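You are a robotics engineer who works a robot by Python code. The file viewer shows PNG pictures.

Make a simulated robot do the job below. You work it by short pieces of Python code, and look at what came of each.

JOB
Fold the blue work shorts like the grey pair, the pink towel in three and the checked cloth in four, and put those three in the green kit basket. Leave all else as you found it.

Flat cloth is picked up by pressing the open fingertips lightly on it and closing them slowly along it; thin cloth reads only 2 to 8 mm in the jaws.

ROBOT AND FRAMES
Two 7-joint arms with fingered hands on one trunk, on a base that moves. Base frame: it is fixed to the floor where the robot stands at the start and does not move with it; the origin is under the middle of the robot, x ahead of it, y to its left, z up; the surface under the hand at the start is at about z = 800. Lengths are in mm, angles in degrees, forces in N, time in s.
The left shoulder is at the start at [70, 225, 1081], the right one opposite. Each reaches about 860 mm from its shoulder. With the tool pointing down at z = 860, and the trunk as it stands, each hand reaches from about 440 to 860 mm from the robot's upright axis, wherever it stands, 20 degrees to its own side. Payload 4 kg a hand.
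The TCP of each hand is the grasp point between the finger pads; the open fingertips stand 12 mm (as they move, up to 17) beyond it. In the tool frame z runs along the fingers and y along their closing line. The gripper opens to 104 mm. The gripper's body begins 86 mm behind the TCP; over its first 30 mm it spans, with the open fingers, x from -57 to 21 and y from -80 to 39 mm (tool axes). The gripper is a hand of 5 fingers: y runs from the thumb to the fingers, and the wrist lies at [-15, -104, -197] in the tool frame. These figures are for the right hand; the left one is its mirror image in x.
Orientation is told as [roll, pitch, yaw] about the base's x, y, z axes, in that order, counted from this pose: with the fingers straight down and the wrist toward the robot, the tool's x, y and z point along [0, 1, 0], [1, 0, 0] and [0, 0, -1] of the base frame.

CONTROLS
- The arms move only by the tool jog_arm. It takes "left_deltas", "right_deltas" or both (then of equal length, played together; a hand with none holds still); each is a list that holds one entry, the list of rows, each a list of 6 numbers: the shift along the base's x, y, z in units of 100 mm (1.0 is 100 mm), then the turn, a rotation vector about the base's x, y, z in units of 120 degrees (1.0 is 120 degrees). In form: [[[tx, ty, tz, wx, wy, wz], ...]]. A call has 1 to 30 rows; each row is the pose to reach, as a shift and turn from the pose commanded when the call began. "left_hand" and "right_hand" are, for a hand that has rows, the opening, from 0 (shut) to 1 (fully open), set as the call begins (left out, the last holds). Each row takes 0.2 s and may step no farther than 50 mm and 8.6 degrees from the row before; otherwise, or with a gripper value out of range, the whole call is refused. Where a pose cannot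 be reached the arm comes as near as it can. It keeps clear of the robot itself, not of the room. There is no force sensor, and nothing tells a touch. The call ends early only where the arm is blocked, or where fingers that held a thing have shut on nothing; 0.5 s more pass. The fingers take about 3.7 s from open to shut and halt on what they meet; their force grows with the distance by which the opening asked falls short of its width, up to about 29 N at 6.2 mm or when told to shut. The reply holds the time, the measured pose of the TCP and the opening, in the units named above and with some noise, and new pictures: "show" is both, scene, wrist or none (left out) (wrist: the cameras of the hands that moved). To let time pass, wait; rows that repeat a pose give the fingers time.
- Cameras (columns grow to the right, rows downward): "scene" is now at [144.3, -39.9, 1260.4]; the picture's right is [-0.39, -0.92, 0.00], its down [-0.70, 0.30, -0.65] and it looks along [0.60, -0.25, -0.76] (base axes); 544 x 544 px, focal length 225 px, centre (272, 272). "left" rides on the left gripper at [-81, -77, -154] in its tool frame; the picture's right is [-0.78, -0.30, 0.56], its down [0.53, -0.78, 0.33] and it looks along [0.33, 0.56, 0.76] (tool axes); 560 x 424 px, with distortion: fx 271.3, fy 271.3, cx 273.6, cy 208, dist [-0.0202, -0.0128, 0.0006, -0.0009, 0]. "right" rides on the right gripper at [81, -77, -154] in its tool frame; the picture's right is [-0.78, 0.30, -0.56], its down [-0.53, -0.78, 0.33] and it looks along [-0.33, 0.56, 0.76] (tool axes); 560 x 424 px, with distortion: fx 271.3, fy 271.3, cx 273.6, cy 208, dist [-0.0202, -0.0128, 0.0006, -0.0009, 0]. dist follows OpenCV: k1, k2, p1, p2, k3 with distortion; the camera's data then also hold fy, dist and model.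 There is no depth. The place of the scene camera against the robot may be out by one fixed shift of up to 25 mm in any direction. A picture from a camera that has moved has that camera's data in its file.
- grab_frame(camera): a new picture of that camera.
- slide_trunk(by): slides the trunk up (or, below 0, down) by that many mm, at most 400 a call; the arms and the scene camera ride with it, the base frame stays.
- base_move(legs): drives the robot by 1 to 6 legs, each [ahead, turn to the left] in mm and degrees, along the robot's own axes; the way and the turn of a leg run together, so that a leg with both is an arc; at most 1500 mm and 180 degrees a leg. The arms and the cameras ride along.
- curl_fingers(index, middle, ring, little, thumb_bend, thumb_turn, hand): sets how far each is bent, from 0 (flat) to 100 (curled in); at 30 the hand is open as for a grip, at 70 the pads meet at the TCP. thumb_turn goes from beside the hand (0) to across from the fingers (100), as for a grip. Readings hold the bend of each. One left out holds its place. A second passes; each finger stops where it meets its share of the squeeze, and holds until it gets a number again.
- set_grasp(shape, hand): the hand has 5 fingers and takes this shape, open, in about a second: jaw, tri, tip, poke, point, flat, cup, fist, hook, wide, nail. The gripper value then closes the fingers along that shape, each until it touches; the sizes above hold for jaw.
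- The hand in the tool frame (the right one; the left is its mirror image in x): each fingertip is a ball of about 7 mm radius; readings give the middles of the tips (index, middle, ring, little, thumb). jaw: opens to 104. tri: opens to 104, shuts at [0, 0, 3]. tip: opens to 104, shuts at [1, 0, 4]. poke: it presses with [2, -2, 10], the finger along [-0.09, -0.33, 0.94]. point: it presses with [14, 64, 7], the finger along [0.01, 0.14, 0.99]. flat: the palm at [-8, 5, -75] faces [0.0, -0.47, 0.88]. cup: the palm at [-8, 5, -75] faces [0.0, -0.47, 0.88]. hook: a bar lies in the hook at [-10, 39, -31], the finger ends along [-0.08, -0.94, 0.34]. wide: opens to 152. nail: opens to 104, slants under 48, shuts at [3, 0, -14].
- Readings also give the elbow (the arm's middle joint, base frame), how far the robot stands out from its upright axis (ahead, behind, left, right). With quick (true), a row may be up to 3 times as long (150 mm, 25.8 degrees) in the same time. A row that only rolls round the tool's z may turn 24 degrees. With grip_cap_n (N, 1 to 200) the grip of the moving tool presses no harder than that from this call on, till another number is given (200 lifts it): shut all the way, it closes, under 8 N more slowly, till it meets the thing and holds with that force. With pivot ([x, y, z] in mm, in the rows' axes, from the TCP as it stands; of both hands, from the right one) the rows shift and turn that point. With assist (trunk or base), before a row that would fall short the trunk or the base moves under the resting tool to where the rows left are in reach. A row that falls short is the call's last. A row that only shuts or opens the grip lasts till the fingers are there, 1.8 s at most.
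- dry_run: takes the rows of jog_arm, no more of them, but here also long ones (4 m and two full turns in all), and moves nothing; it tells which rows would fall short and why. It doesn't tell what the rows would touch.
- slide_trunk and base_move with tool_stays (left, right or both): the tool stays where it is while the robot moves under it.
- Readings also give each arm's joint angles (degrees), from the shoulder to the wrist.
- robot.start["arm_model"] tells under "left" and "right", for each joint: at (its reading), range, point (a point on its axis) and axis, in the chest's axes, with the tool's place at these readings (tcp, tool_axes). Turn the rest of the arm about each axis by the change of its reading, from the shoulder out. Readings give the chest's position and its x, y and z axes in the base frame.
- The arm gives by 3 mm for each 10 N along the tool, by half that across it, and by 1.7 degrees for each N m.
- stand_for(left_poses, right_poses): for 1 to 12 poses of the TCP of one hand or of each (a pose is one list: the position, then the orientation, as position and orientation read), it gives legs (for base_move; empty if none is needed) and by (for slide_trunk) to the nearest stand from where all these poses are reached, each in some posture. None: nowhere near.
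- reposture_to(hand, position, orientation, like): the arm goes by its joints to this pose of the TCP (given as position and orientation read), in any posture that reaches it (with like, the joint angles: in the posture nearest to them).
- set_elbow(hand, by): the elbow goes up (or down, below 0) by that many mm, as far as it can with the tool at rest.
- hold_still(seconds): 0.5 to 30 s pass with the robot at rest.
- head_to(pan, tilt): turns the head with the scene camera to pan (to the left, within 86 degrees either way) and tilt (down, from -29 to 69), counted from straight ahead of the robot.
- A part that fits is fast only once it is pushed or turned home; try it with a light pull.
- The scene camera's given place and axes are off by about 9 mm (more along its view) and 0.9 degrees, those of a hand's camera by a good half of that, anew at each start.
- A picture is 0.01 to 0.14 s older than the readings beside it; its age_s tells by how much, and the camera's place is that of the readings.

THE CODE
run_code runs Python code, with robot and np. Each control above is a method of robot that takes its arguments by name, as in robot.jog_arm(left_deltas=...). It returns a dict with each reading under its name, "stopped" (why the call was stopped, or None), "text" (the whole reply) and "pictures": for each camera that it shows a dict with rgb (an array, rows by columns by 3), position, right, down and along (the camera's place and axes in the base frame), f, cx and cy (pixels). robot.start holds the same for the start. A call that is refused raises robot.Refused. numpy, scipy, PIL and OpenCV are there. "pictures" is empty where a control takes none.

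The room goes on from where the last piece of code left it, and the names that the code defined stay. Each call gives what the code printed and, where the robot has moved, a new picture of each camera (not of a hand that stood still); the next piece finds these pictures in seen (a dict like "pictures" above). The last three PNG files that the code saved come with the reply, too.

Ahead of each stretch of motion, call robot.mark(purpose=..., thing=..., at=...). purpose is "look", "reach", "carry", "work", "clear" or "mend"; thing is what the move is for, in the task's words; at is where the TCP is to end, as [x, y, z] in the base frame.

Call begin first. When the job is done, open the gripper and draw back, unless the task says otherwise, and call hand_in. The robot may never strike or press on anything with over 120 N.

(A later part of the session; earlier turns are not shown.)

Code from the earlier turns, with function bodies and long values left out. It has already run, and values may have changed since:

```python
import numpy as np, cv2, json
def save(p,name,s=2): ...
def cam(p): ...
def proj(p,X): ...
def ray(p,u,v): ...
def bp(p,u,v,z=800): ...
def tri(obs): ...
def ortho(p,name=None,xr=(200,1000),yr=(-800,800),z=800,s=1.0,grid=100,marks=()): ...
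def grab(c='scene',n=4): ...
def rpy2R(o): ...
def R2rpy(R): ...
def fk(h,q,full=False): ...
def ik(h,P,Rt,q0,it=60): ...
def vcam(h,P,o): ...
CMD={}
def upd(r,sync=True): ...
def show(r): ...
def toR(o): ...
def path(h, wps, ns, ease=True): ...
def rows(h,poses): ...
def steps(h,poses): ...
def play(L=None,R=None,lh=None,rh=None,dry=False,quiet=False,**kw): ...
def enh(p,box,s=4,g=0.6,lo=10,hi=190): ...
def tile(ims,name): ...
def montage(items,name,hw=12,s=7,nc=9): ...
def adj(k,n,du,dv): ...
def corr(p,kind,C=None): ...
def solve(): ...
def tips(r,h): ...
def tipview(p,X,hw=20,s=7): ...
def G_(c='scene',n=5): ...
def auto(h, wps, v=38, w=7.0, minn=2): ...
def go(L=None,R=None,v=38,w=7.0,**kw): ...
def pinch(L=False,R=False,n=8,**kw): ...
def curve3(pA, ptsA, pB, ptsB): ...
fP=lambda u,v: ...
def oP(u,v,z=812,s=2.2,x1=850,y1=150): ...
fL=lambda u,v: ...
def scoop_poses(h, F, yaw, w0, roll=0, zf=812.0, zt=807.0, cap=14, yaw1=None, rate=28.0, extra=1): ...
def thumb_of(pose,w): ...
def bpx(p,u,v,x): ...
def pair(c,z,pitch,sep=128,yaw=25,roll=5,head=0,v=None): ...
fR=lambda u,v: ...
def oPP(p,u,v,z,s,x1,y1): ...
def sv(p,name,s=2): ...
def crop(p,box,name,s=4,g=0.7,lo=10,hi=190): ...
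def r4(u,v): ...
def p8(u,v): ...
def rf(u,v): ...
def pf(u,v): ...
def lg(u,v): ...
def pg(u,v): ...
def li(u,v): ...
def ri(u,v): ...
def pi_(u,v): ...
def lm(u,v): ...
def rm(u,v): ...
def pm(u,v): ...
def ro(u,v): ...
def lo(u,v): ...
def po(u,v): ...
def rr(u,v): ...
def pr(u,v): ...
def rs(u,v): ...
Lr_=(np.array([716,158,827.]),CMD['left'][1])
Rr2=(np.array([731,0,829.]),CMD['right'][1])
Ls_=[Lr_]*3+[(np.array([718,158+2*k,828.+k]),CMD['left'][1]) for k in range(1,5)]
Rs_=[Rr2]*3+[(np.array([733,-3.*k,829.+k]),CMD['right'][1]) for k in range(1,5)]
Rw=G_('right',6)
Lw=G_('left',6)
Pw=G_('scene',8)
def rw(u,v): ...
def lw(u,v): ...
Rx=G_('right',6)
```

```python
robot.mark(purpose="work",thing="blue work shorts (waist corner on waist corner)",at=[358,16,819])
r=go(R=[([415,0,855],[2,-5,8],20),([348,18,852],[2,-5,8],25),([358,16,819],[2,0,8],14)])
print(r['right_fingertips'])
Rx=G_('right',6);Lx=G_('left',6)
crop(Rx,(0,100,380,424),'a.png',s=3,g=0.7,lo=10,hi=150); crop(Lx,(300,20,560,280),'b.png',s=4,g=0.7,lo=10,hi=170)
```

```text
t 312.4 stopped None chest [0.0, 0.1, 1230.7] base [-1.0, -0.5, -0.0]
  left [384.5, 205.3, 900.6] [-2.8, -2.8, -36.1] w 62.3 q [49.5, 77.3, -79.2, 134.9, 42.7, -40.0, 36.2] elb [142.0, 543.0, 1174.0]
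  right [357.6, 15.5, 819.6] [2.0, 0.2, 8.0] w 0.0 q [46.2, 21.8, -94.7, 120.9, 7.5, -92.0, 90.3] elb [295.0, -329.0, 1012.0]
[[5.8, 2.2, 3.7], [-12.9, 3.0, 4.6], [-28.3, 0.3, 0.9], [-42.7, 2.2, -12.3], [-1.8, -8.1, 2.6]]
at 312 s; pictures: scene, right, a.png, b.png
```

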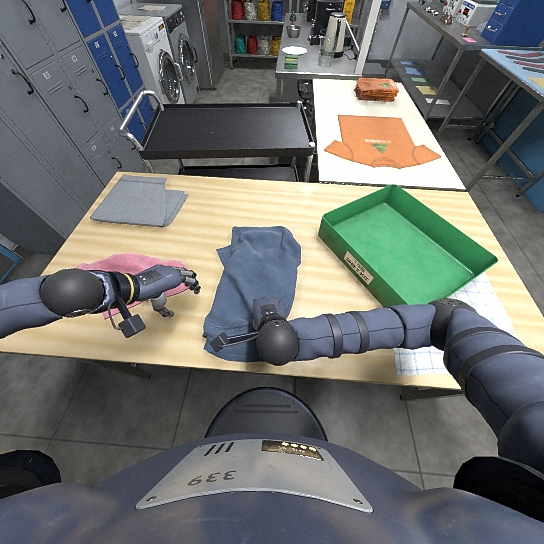

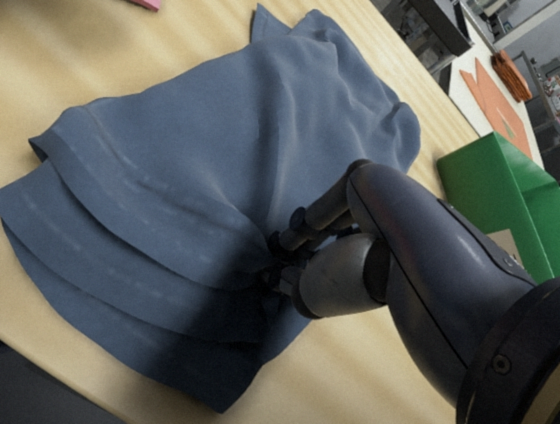

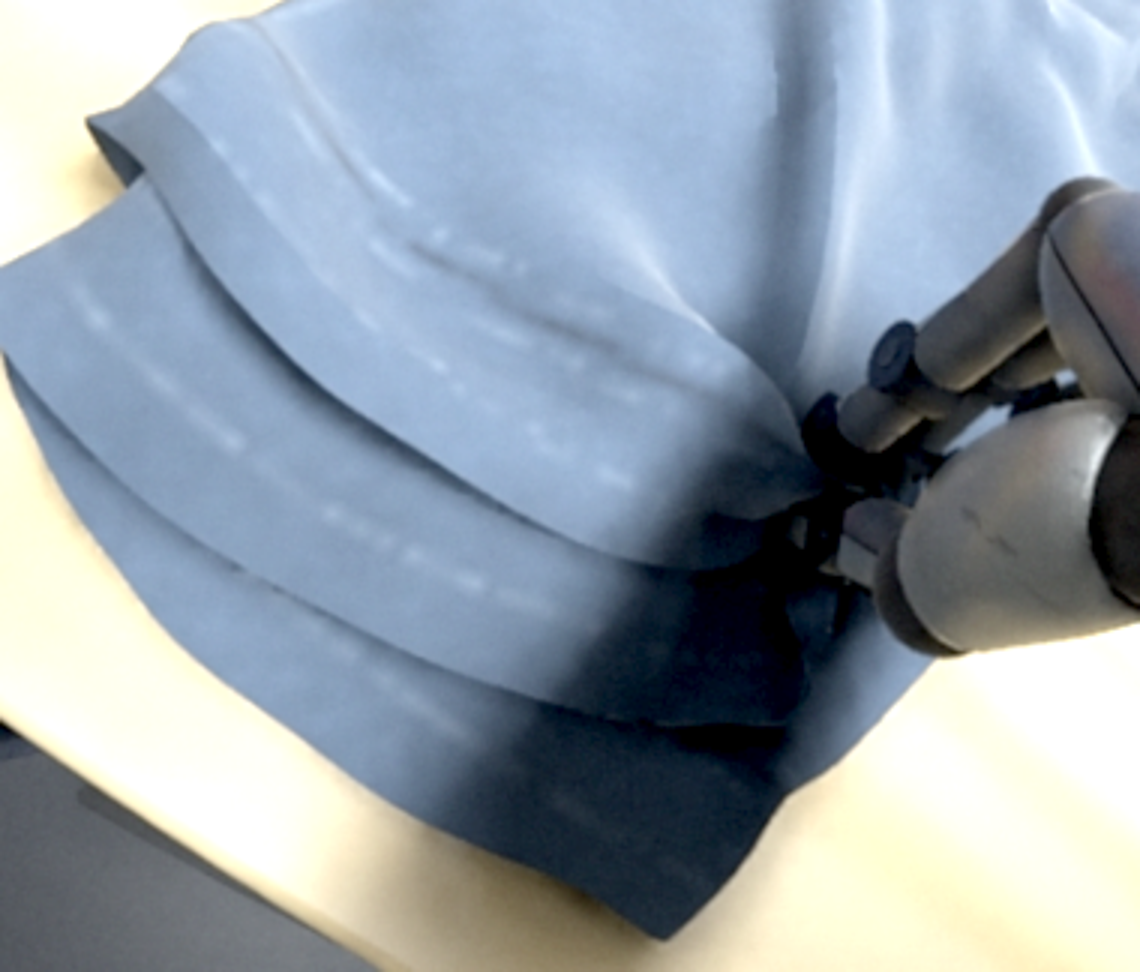

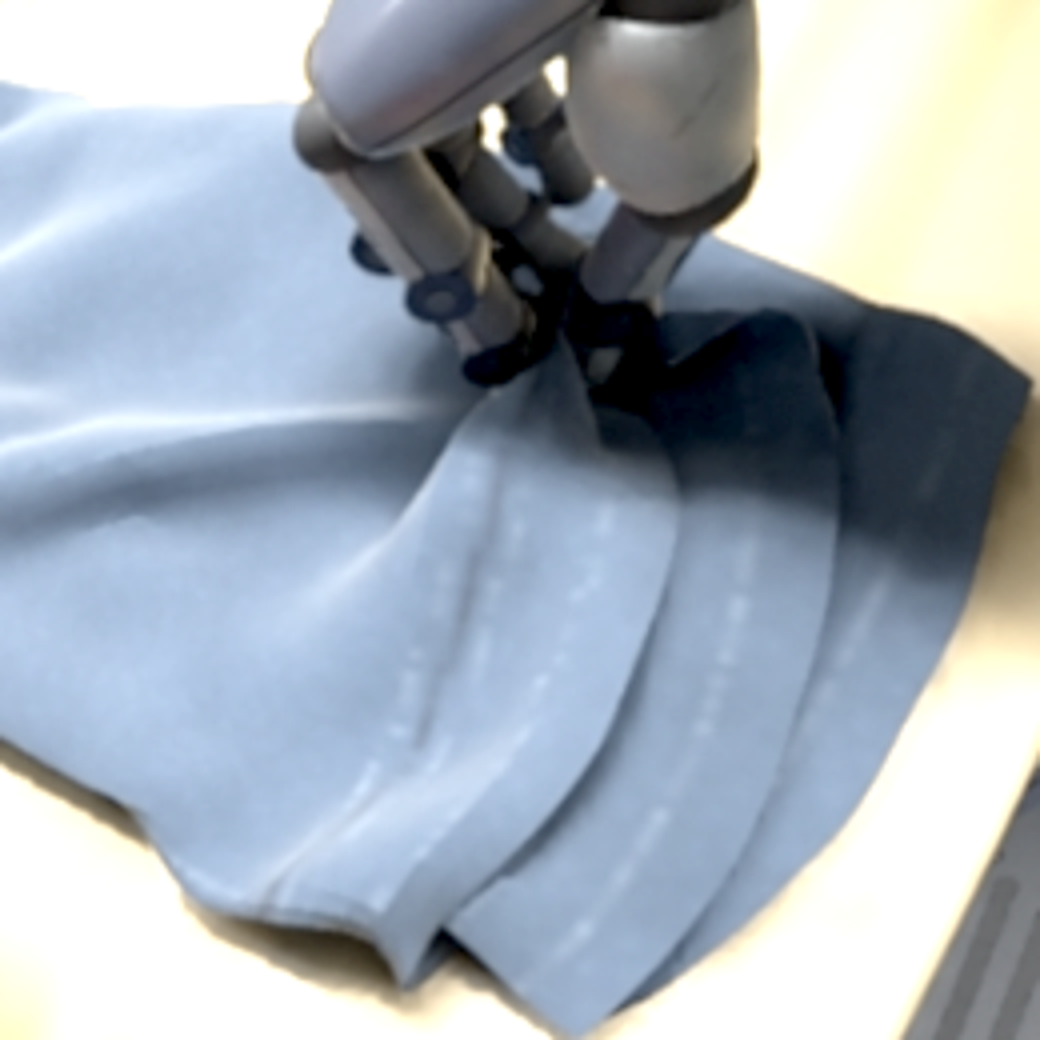

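```python
ortho(Rx,'a.png',(240,500),(-60,220),806,4.0,20)
Px=G_('scene',6); ortho(Px,'c.png',(230,800),(-200,300),808,2.0,50)
def rx(u,v): return (Rx,u/3-0.33,100+v/3-0.33)
def lx(u,v): return (Lx,300+u/4-0.375,20+v/4-0.375)
for n,l in [('lower corner',[rx(665,938),lx(1033,380)]),('layer2 bend',[rx(785,725),lx(795,312)]),('outer fold',[rx(88,120),lx(408,985)])]:
    print(n,tri(l))
```

```text
lower corner (array([267.26869545,  -0.9382374 , 806.45889148]), [array([ 0.6, -1.6]), array([1.3, 0.1])])
layer2 bend (array([308.88280198,   1.25215115, 821.88814237]), [array([ 2.8, -3.6]), array([3.1, 1.2])])
outer fold (array([324.59507311, 167.16447282, 818.39487516]), [array([ 0.4, -0.2]), array([0.2, 0.1])])
at 312 s; pictures: a.png, c.png
```

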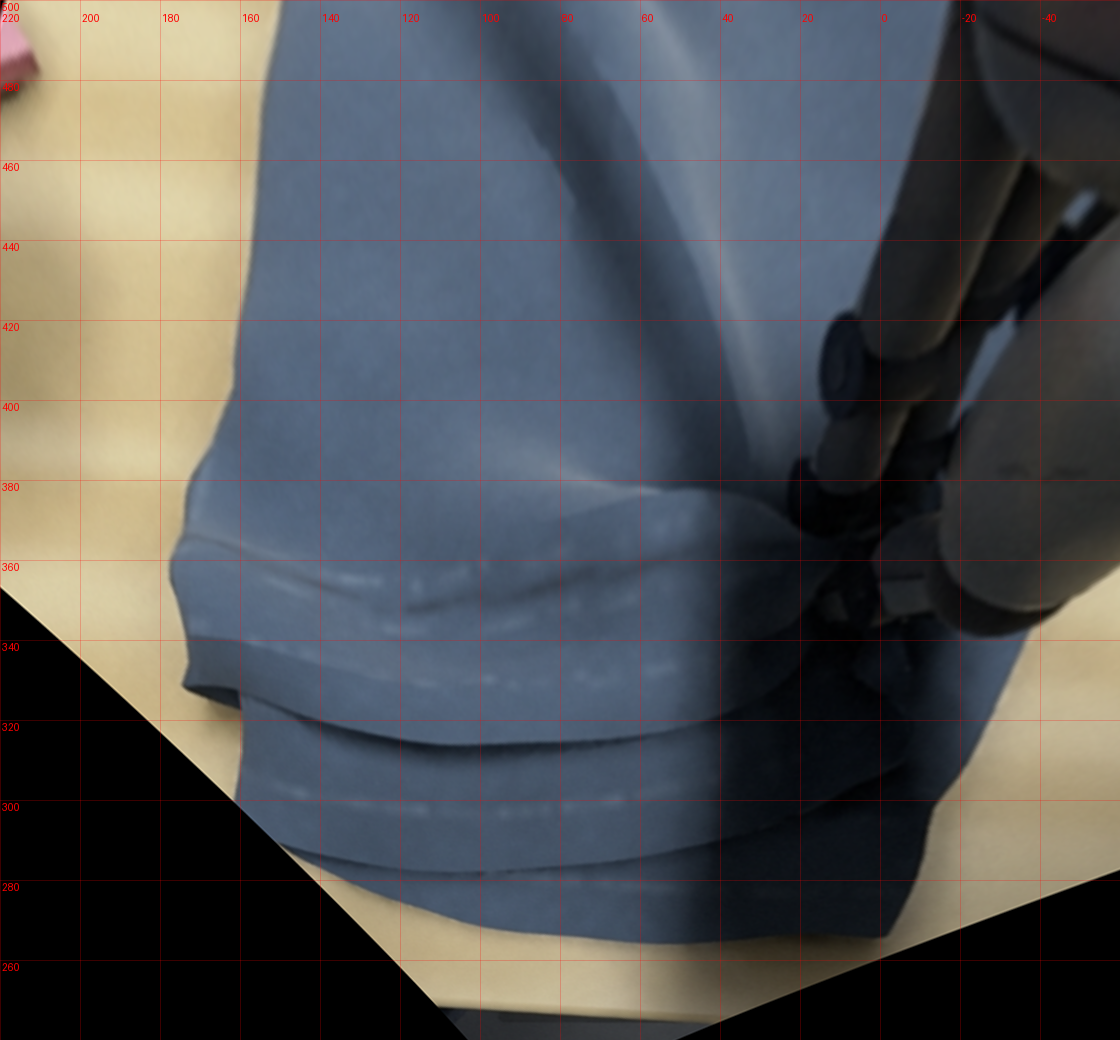

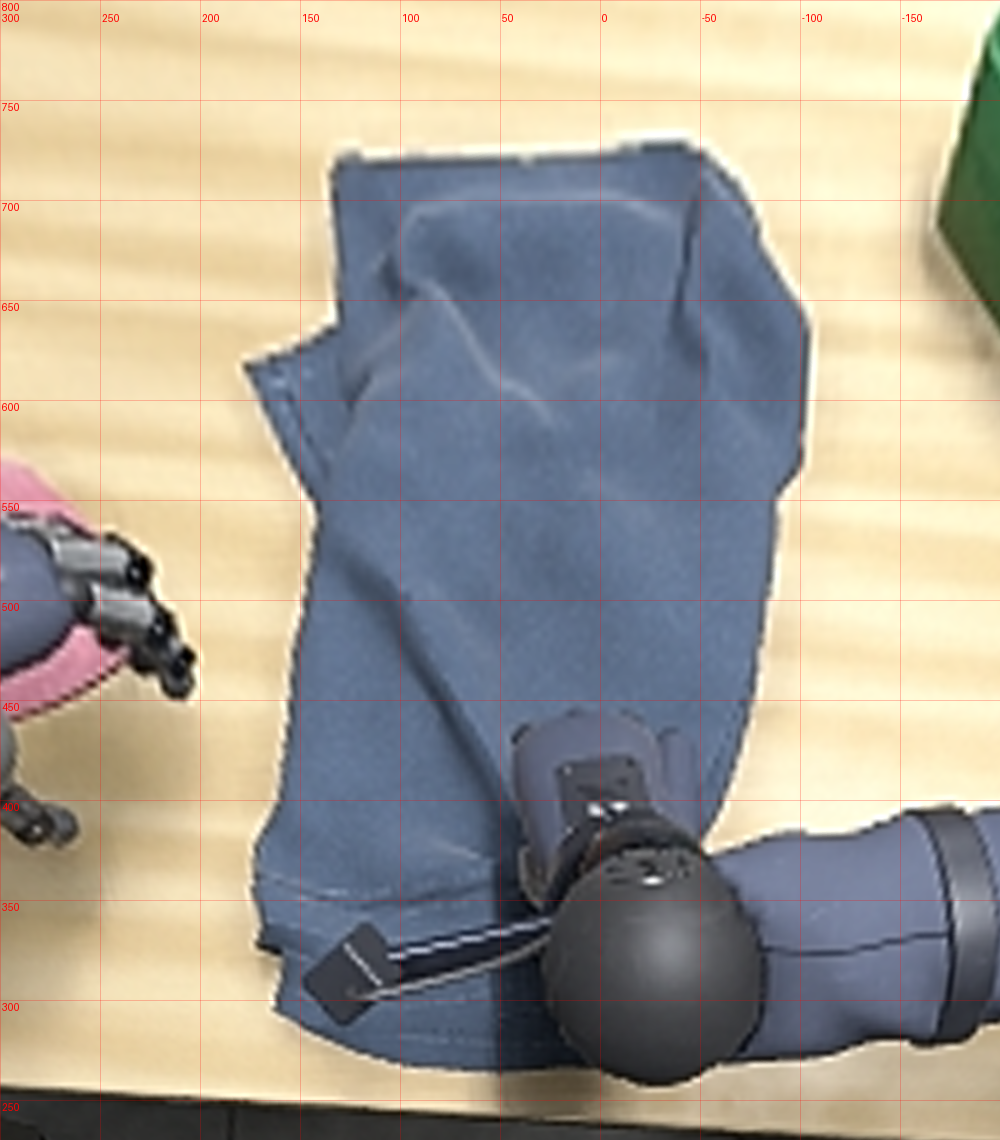

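```python
Rr=rpy2R([2,0,10]); p0=np.array([358,16,818.]); dirv=np.array([np.cos(np.radians(8)),np.sin(np.radians(8)),0])
S=[(p0-dirv*min(2.8*k,33),rpy2R([2,0,8+0.5*k])) for k in range(0,14)]
r=play(R=S,dry=True)
if 'every row is in reach' in r['text']:
    robot.mark(purpose="work",thing="blue work shorts (flatten the waistband)",at=list(S[-1][0]))
    r=play(R=S,rh=0.68)
    Ry=G_('right',6);Ly=G_('left',6)
    crop(Ry,(0,100,380,424),'a.png',s=3,g=0.6,lo=5,hi=150); crop(Ly,(300,20,560,280),'b.png',s=4,g=0.6,lo=5,hi=170)
```

```text
R steps [2.8 0.5]
every row is in reach
right fingertips at the last pose, as now bent (base frame): [[326.0, 18.0, 814.0], [331.0, 1.0, 814.0], [332.0, -16.0, 816.0], [338.0, -30.0, 828.0], [317.0, 7.0, 816.0]]
t 315.5 stopped None chest [0.3, 0.1, 1230.7] base [-1.0, -0.5, -0.0]
  left [384.7, 205.3, 900.4] [-2.8, -2.8, -36.1] w 62.3 q [49.5, 77.3, -79.2, 134.9, 42.7, -39.9, 36.2] elb [142.0, 543.0, 1174.0]
  right [325.6, 11.5, 818.1] [1.9, -0.1, 14.3] w 38.9 q [45.7, 23.8, -98.9, 125.6, 4.6, -90.6, 88.8] elb [290.0, -340.0, 1012.0]
at 316 s; pictures: scene, right, a.png, b.png
```

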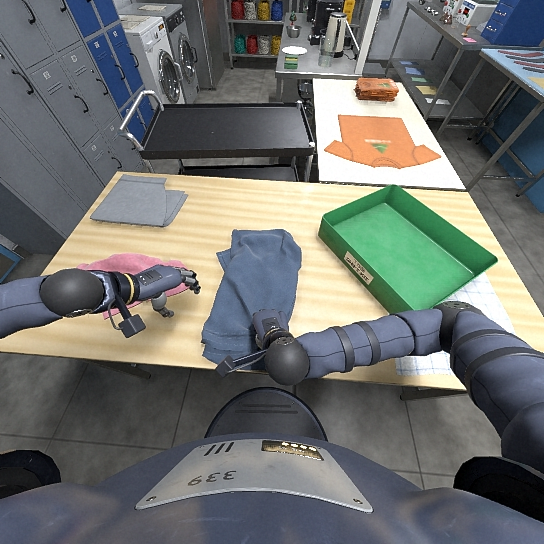

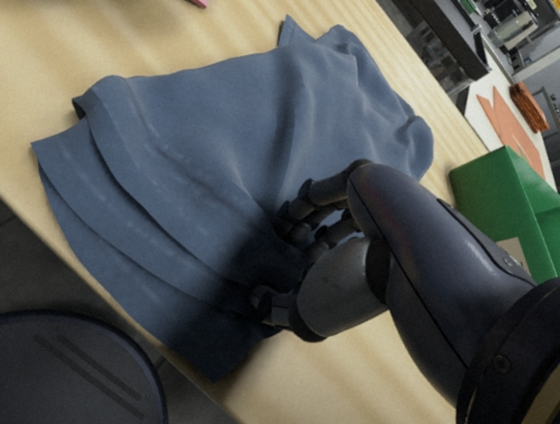

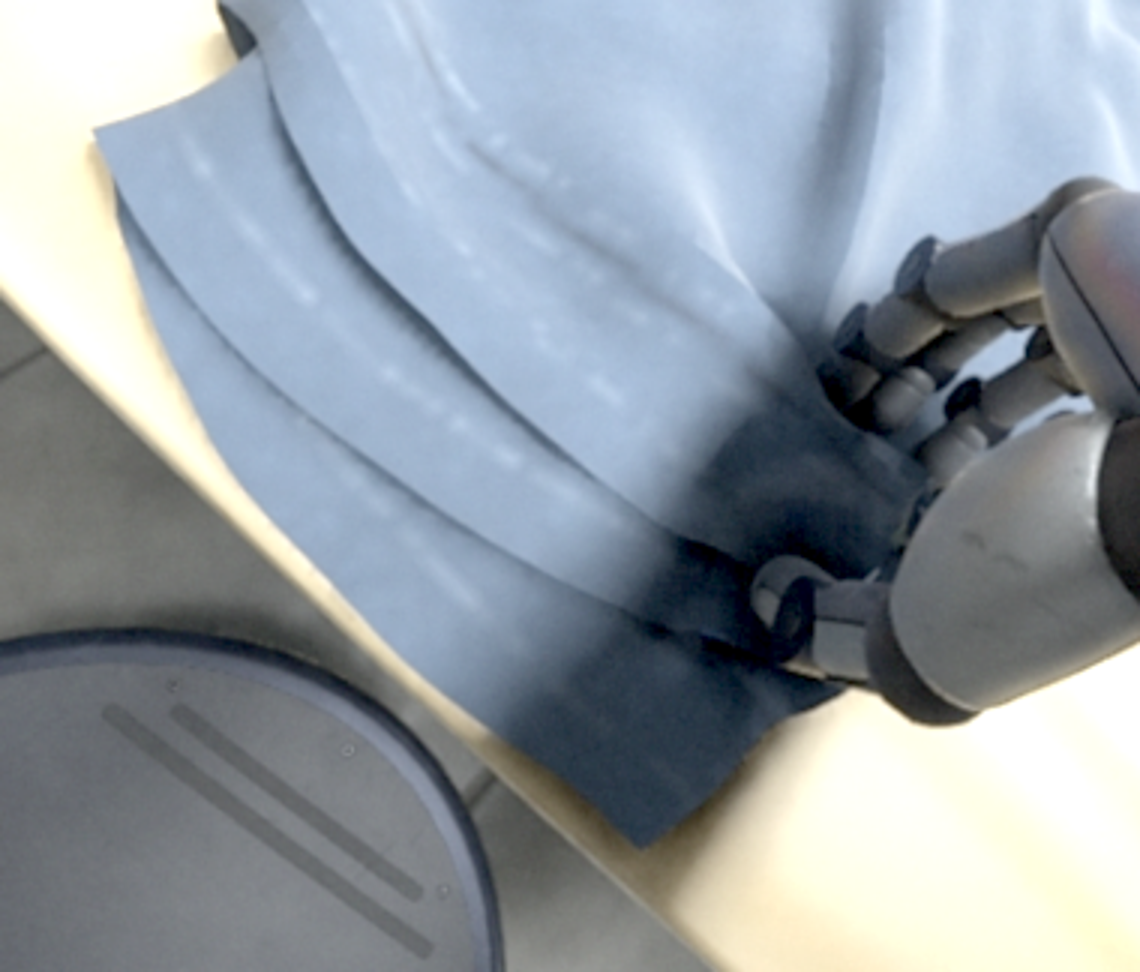

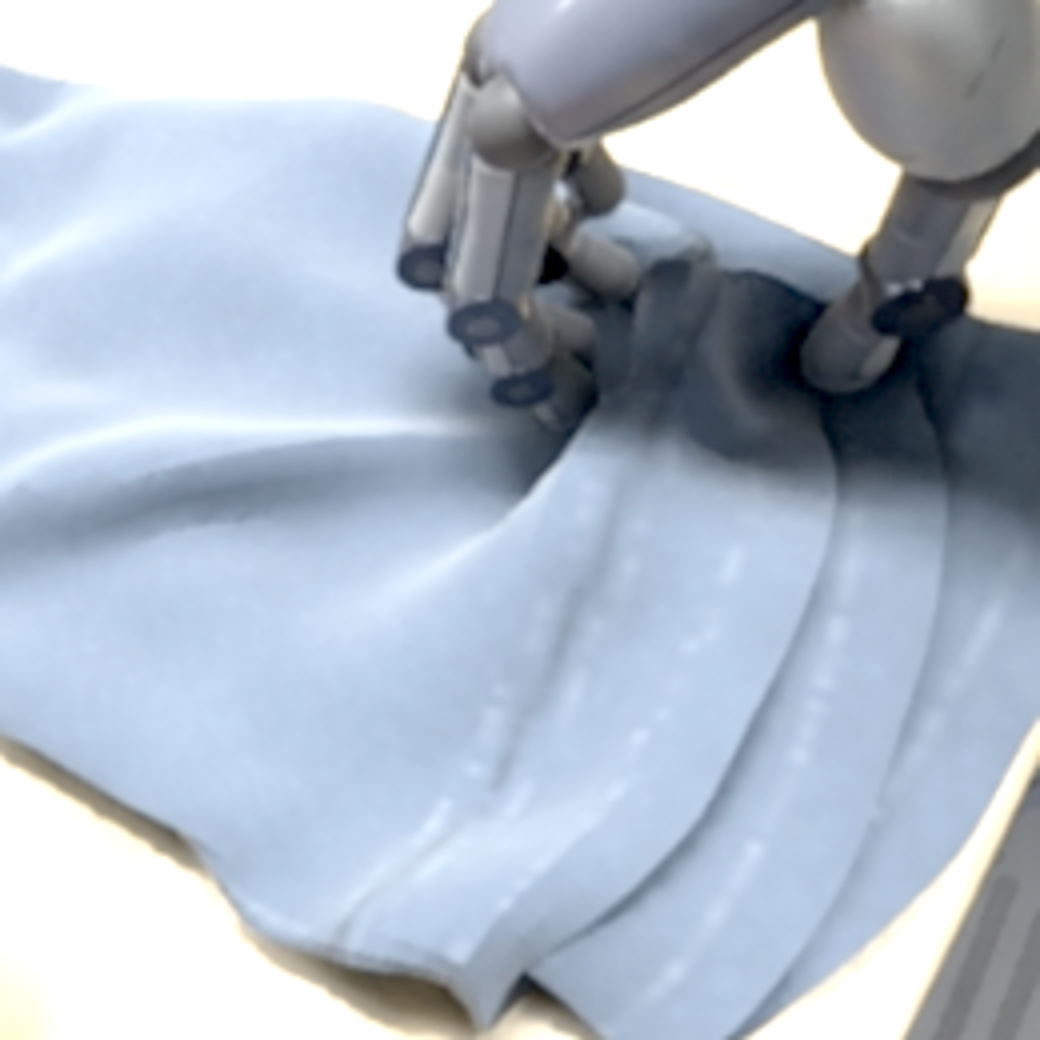

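```python
robot.mark(purpose="reach",thing="blue work shorts (centre of the waist)",at=[320,165,860])
r=go(R=[([330,8,860],[2,0,16],20),([400,-120,930],[5,-8,40])],L=[([370,200,895],[-3,-3,-33]),([325,175,868],[-3,-3,-25])],rh=0.9,lh=0.8)
Rz=G_('right',6);Lz=G_('left',6);Pz=G_('scene',6)
ortho(Lz,'a.png',(230,490),(-40,240),806,4.0,20); ortho(Rz,'b.png',(230,490),(-40,240),806,4.0,20); ortho(Pz,'c.png',(230,800),(-200,300),808,2.0,50)
```

```text
t 317.4 stopped None chest [0.1, -0.1, 1230.8] base [-1.0, -0.5, -0.0]
  left [324.9, 174.9, 868.3] [-3.0, -3.1, -25.3] w 81.4 q [34.5, 72.4, -80.6, 143.8, 9.4, -53.5, 65.5] elb [140.0, 534.0, 1135.0]
  right [400.0, -120.3, 930.4] [5.0, -8.0, 40.1] w 92.2 q [67.8, 64.8, -94.2, 135.7, 36.5, -42.3, 49.8] elb [216.0, -515.0, 1170.0]
at 317 s; pictures: scene, right, left, a.png, b.png, c.png
```

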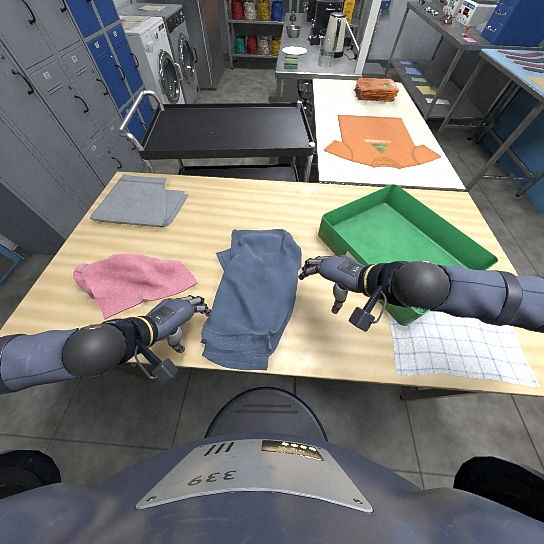

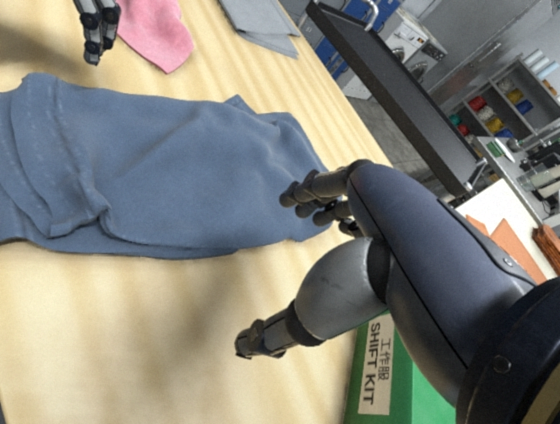

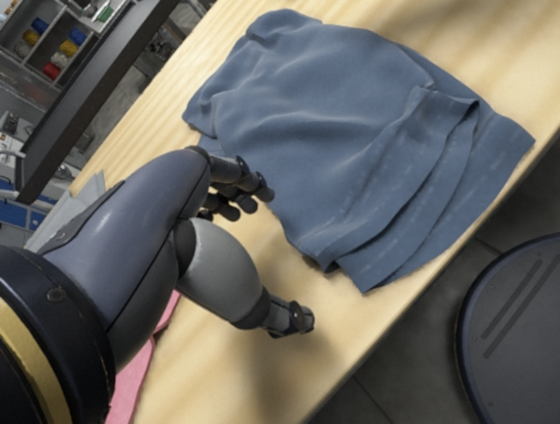

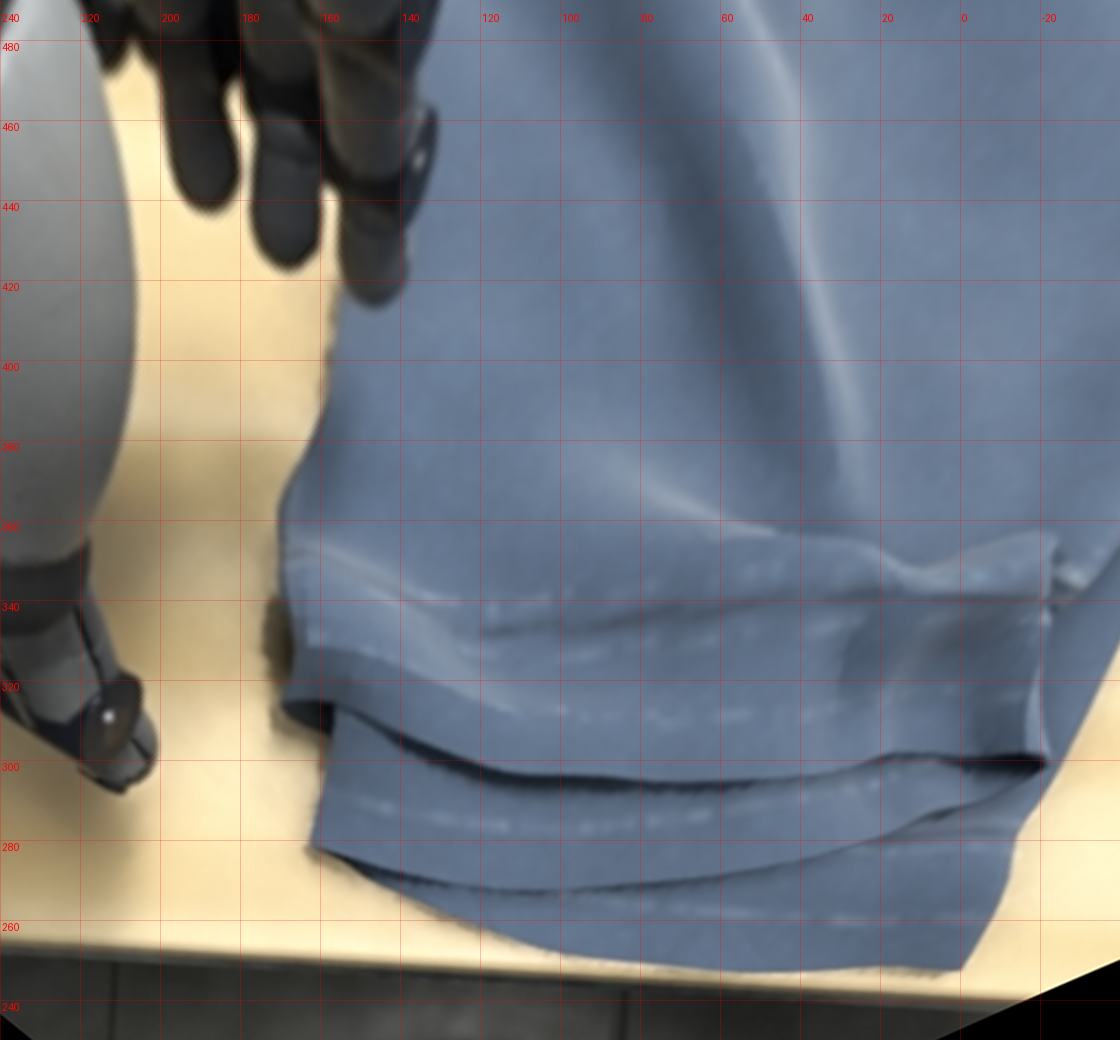

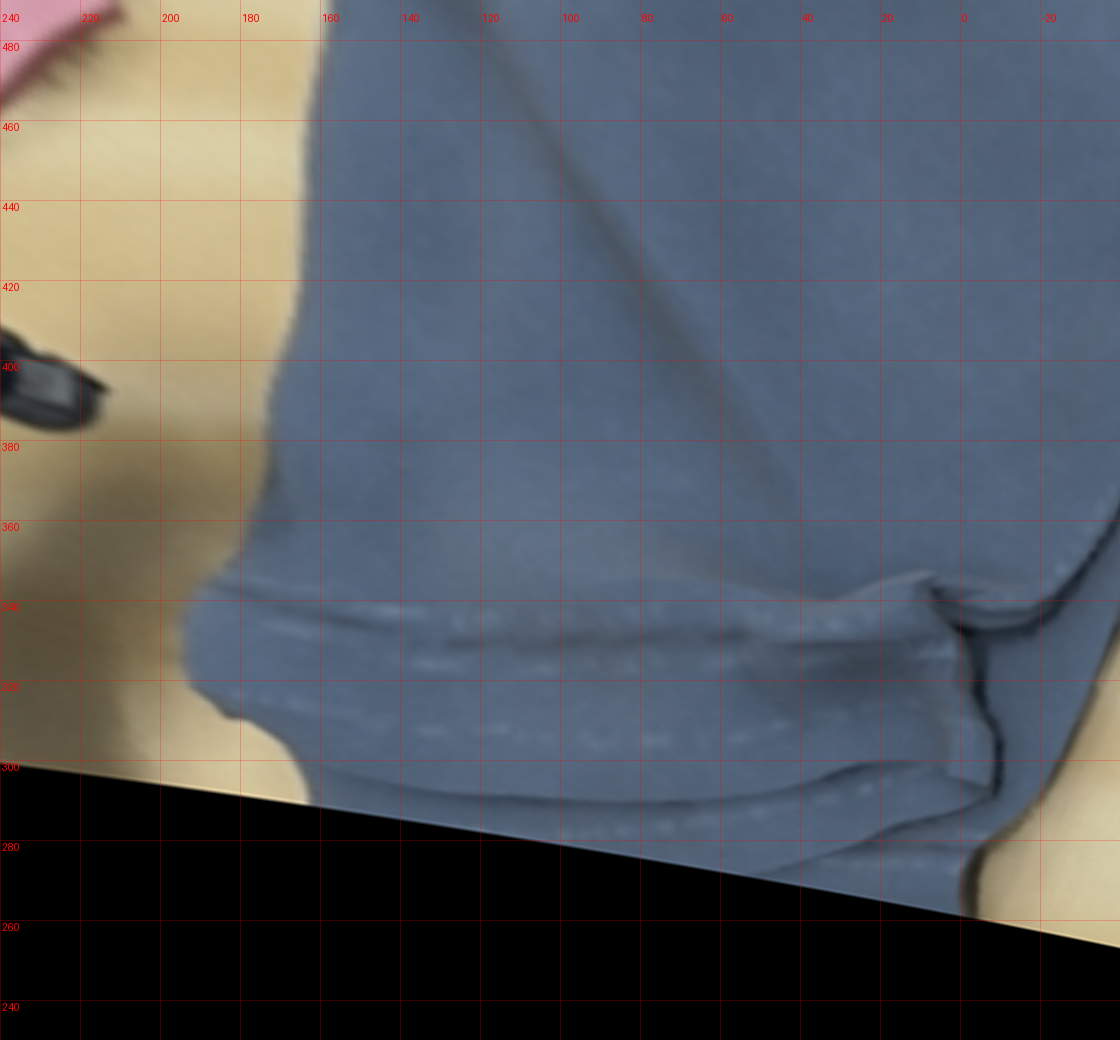

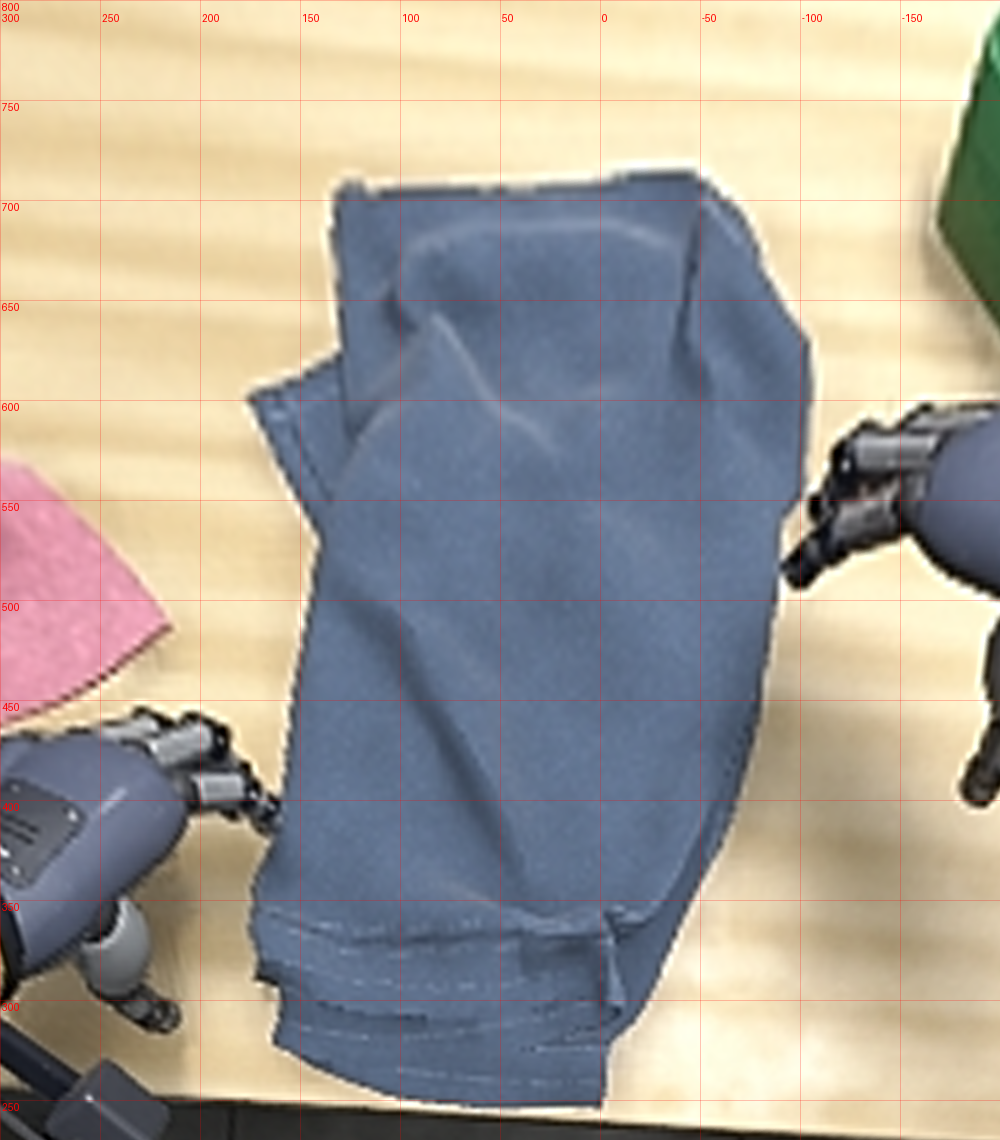

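```python
S=scoop_poses('left',(346,147),-8,74,roll=-2,zf=812.6,zt=807.6)
p0,R0=S[0]; print(p0,R2rpy(R0),S[-1][0],R2rpy(S[-1][1]))
P=go(L=[(list(p0+[3,3,22]),list(R2rpy(R0))),(list(p0),list(R2rpy(R0)),11)],plan=True)
r=play(L=P['left']+S[1:],dry=True)
if 'every row is in reach' in r['text']:
    robot.mark(purpose="reach",thing="blue work shorts (centre of the waist)",at=list(S[-1][0]))
    r=play(L=P['left'],lh=74/104)
    print(tips(r,'left'))
    L1=G_('left',4); crop(L1,(200,100,460,400),'a.png',s=3.5,g=0.6,lo=5,hi=170)
```

```text
[300.67767421 142.42689209 814.09112998] [-2.  -4.4 -8. ] [334.67484362 137.64890152 815.15886501] [ -2. -14.  -8.]
L steps [20.6  6.8]
left hand would fall short: row 1, 2 (row 1: joint 4 at its end (1 is at the shoulder); short by 8.0 mm and 2.0 degrees; another posture of the arm reaches the last pose; with assist the robot looks for a place from which the rows are in reach)
left fingertips at the last pose, as now bent (base frame): [[380.0, 125.0, 823.0], [383.0, 142.0, 823.0], [385.0, 158.0, 826.0], [385.0, 174.0, 841.0], [288.0, 145.0, 801.0]]
at 317 s; pictures: scene
```

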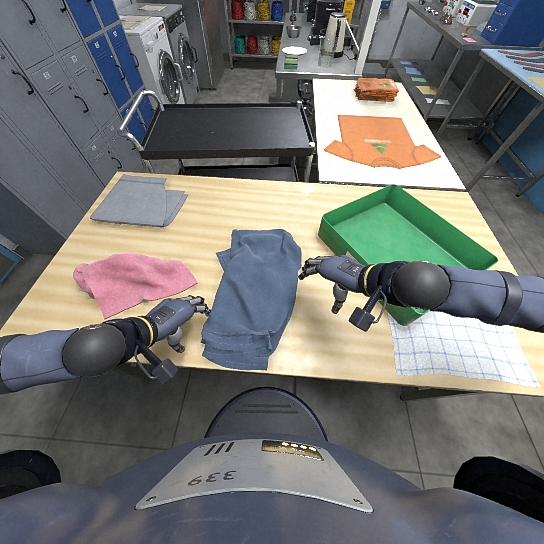

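```python
robot.mark(purpose="reach",thing="blue work shorts (centre of the waist)",at=list(S[-1][0]))
r=robot.slide_trunk(by=60,tool_stays='left'); upd(r,sync=True); print(r['stopped'],CMD['left'][0],CMD['right'][0])
P=go(L=[(list(p0+[3,3,22]),list(R2rpy(R0))),(list(p0),list(R2rpy(R0)),11)],plan=True)
r=play(L=P['left']+S[1:],dry=True)
if 'every row is in reach' in r['text']:
    r=play(L=P['left'],lh=74/104)
    print(tips(r,'left'))
    L1=G_('left',4); crop(L1,(200,100,460,400),'a.png',s=3.5,g=0.6,lo=5,hi=170)
```

```text
None [324.8 174.5 867.5] [ 400.4 -120.2  989.6]
L steps [20.2  7. ]
every row is in reach
left fingertips at the last pose, as now bent (base frame): [[381.0, 126.0, 824.0], [383.0, 143.0, 823.0], [385.0, 159.0, 827.0], [385.0, 175.0, 841.0], [288.0, 145.0, 801.0]]
t 320.2 stopped None chest [0.3, 0.0, 1291.0] base [-1.0, -0.5, -0.0]
  left [300.5, 143.0, 814.9] [-1.9, -4.3, -7.7] w 74.5 q [16.3, 52.7, -83.7, 128.8, -20.4, -68.9, 86.7] elb [133.0, 475.0, 1085.0]
  right [400.5, -120.1, 990.1] [5.0, -8.0, 40.0] w 92.2 q [68.2, 64.7, -94.6, 135.7, 36.3, -42.4, 50.2] elb [217.0, -515.0, 1230.0]
[[343.03625579 131.66556158 814.25389733]
 [345.41460601 147.91088402 814.52398824]
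 [348.09951939 163.88245366 816.93442455]
 [350.3118978  180.60857525 830.91842393]
 [256.5505107  149.05023372 808.75125523]]
at 320 s; pictures: scene, right, left, a.png
```

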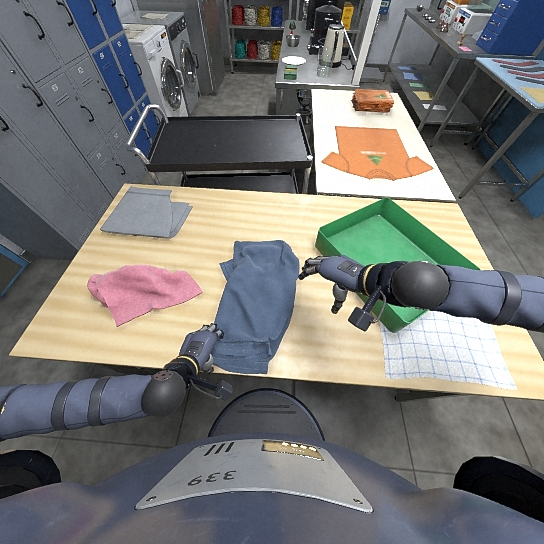

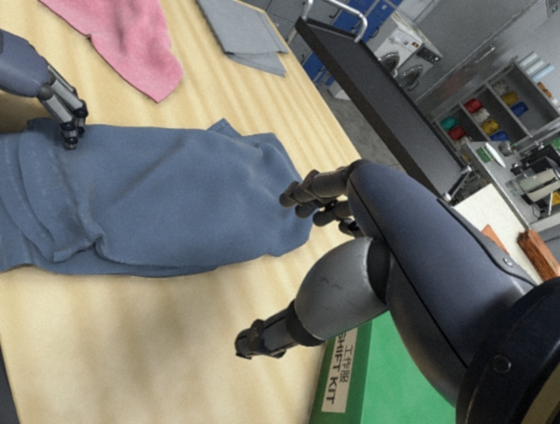

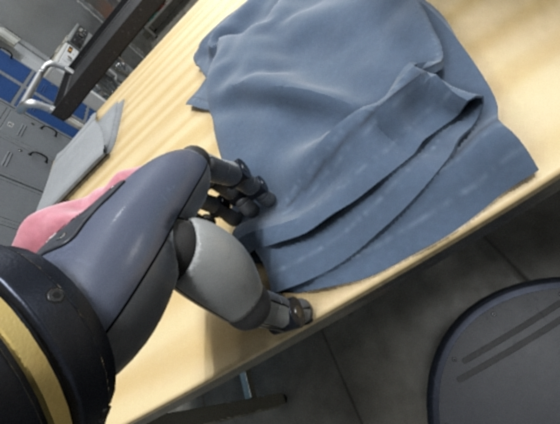

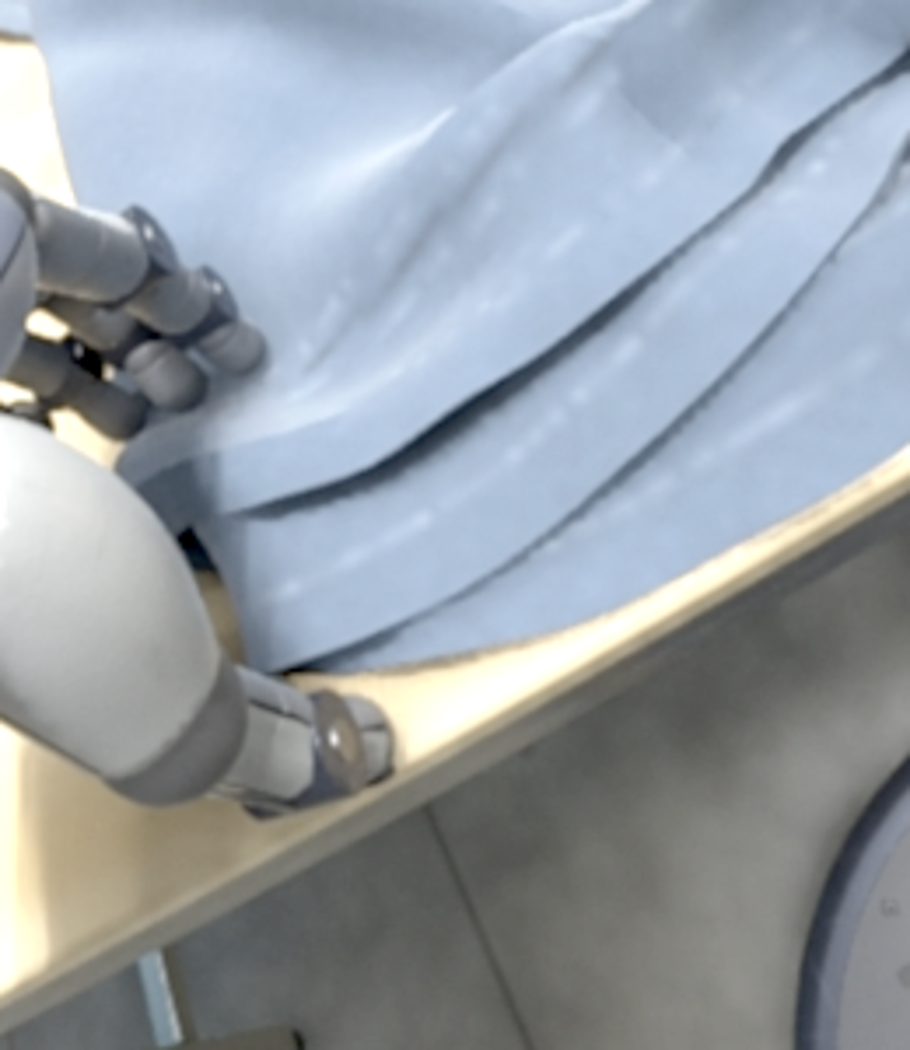

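```python
S2=[(p+np.array([0,0,-0.5]),R_) for p,R_ in S]
r=play(L=S2[1:]+[S2[-1]]*2,lh=0.0)
print(r['left_fingertips'])
L1=G_('left',6); R1=G_('right',6); crop(L1,(200,100,460,400),'a.png',s=3.5,g=0.6,lo=5,hi=170); crop(R1,(0,60,160,290),'b.png',s=5,g=0.6,lo=5,hi=170)
```

```text
t 323.9 stopped None chest [-0.5, -0.7, 1290.9] base [-1.0, -0.5, -0.0]
  left [334.5, 136.7, 818.4] [-2.1, -14.1, -8.1] w 0.0 q [15.9, 51.3, -83.7, 124.6, -32.0, -65.5, 91.7] elb [133.0, 470.0, 1078.0]
  right [399.7, -120.6, 990.2] [5.0, -8.0, 39.9] w 92.2 q [68.1, 64.7, -94.6, 135.7, 36.2, -42.4, 50.2] elb [217.0, -515.0, 1230.0]
[[-5.8, 3.8, 3.7], [14.1, 3.7, 4.4], [27.7, 0.0, -0.1], [43.4, 2.9, -12.3], [0.5, -12.9, 2.9]]
at 324 s; pictures: scene, left, a.png, b.png
```

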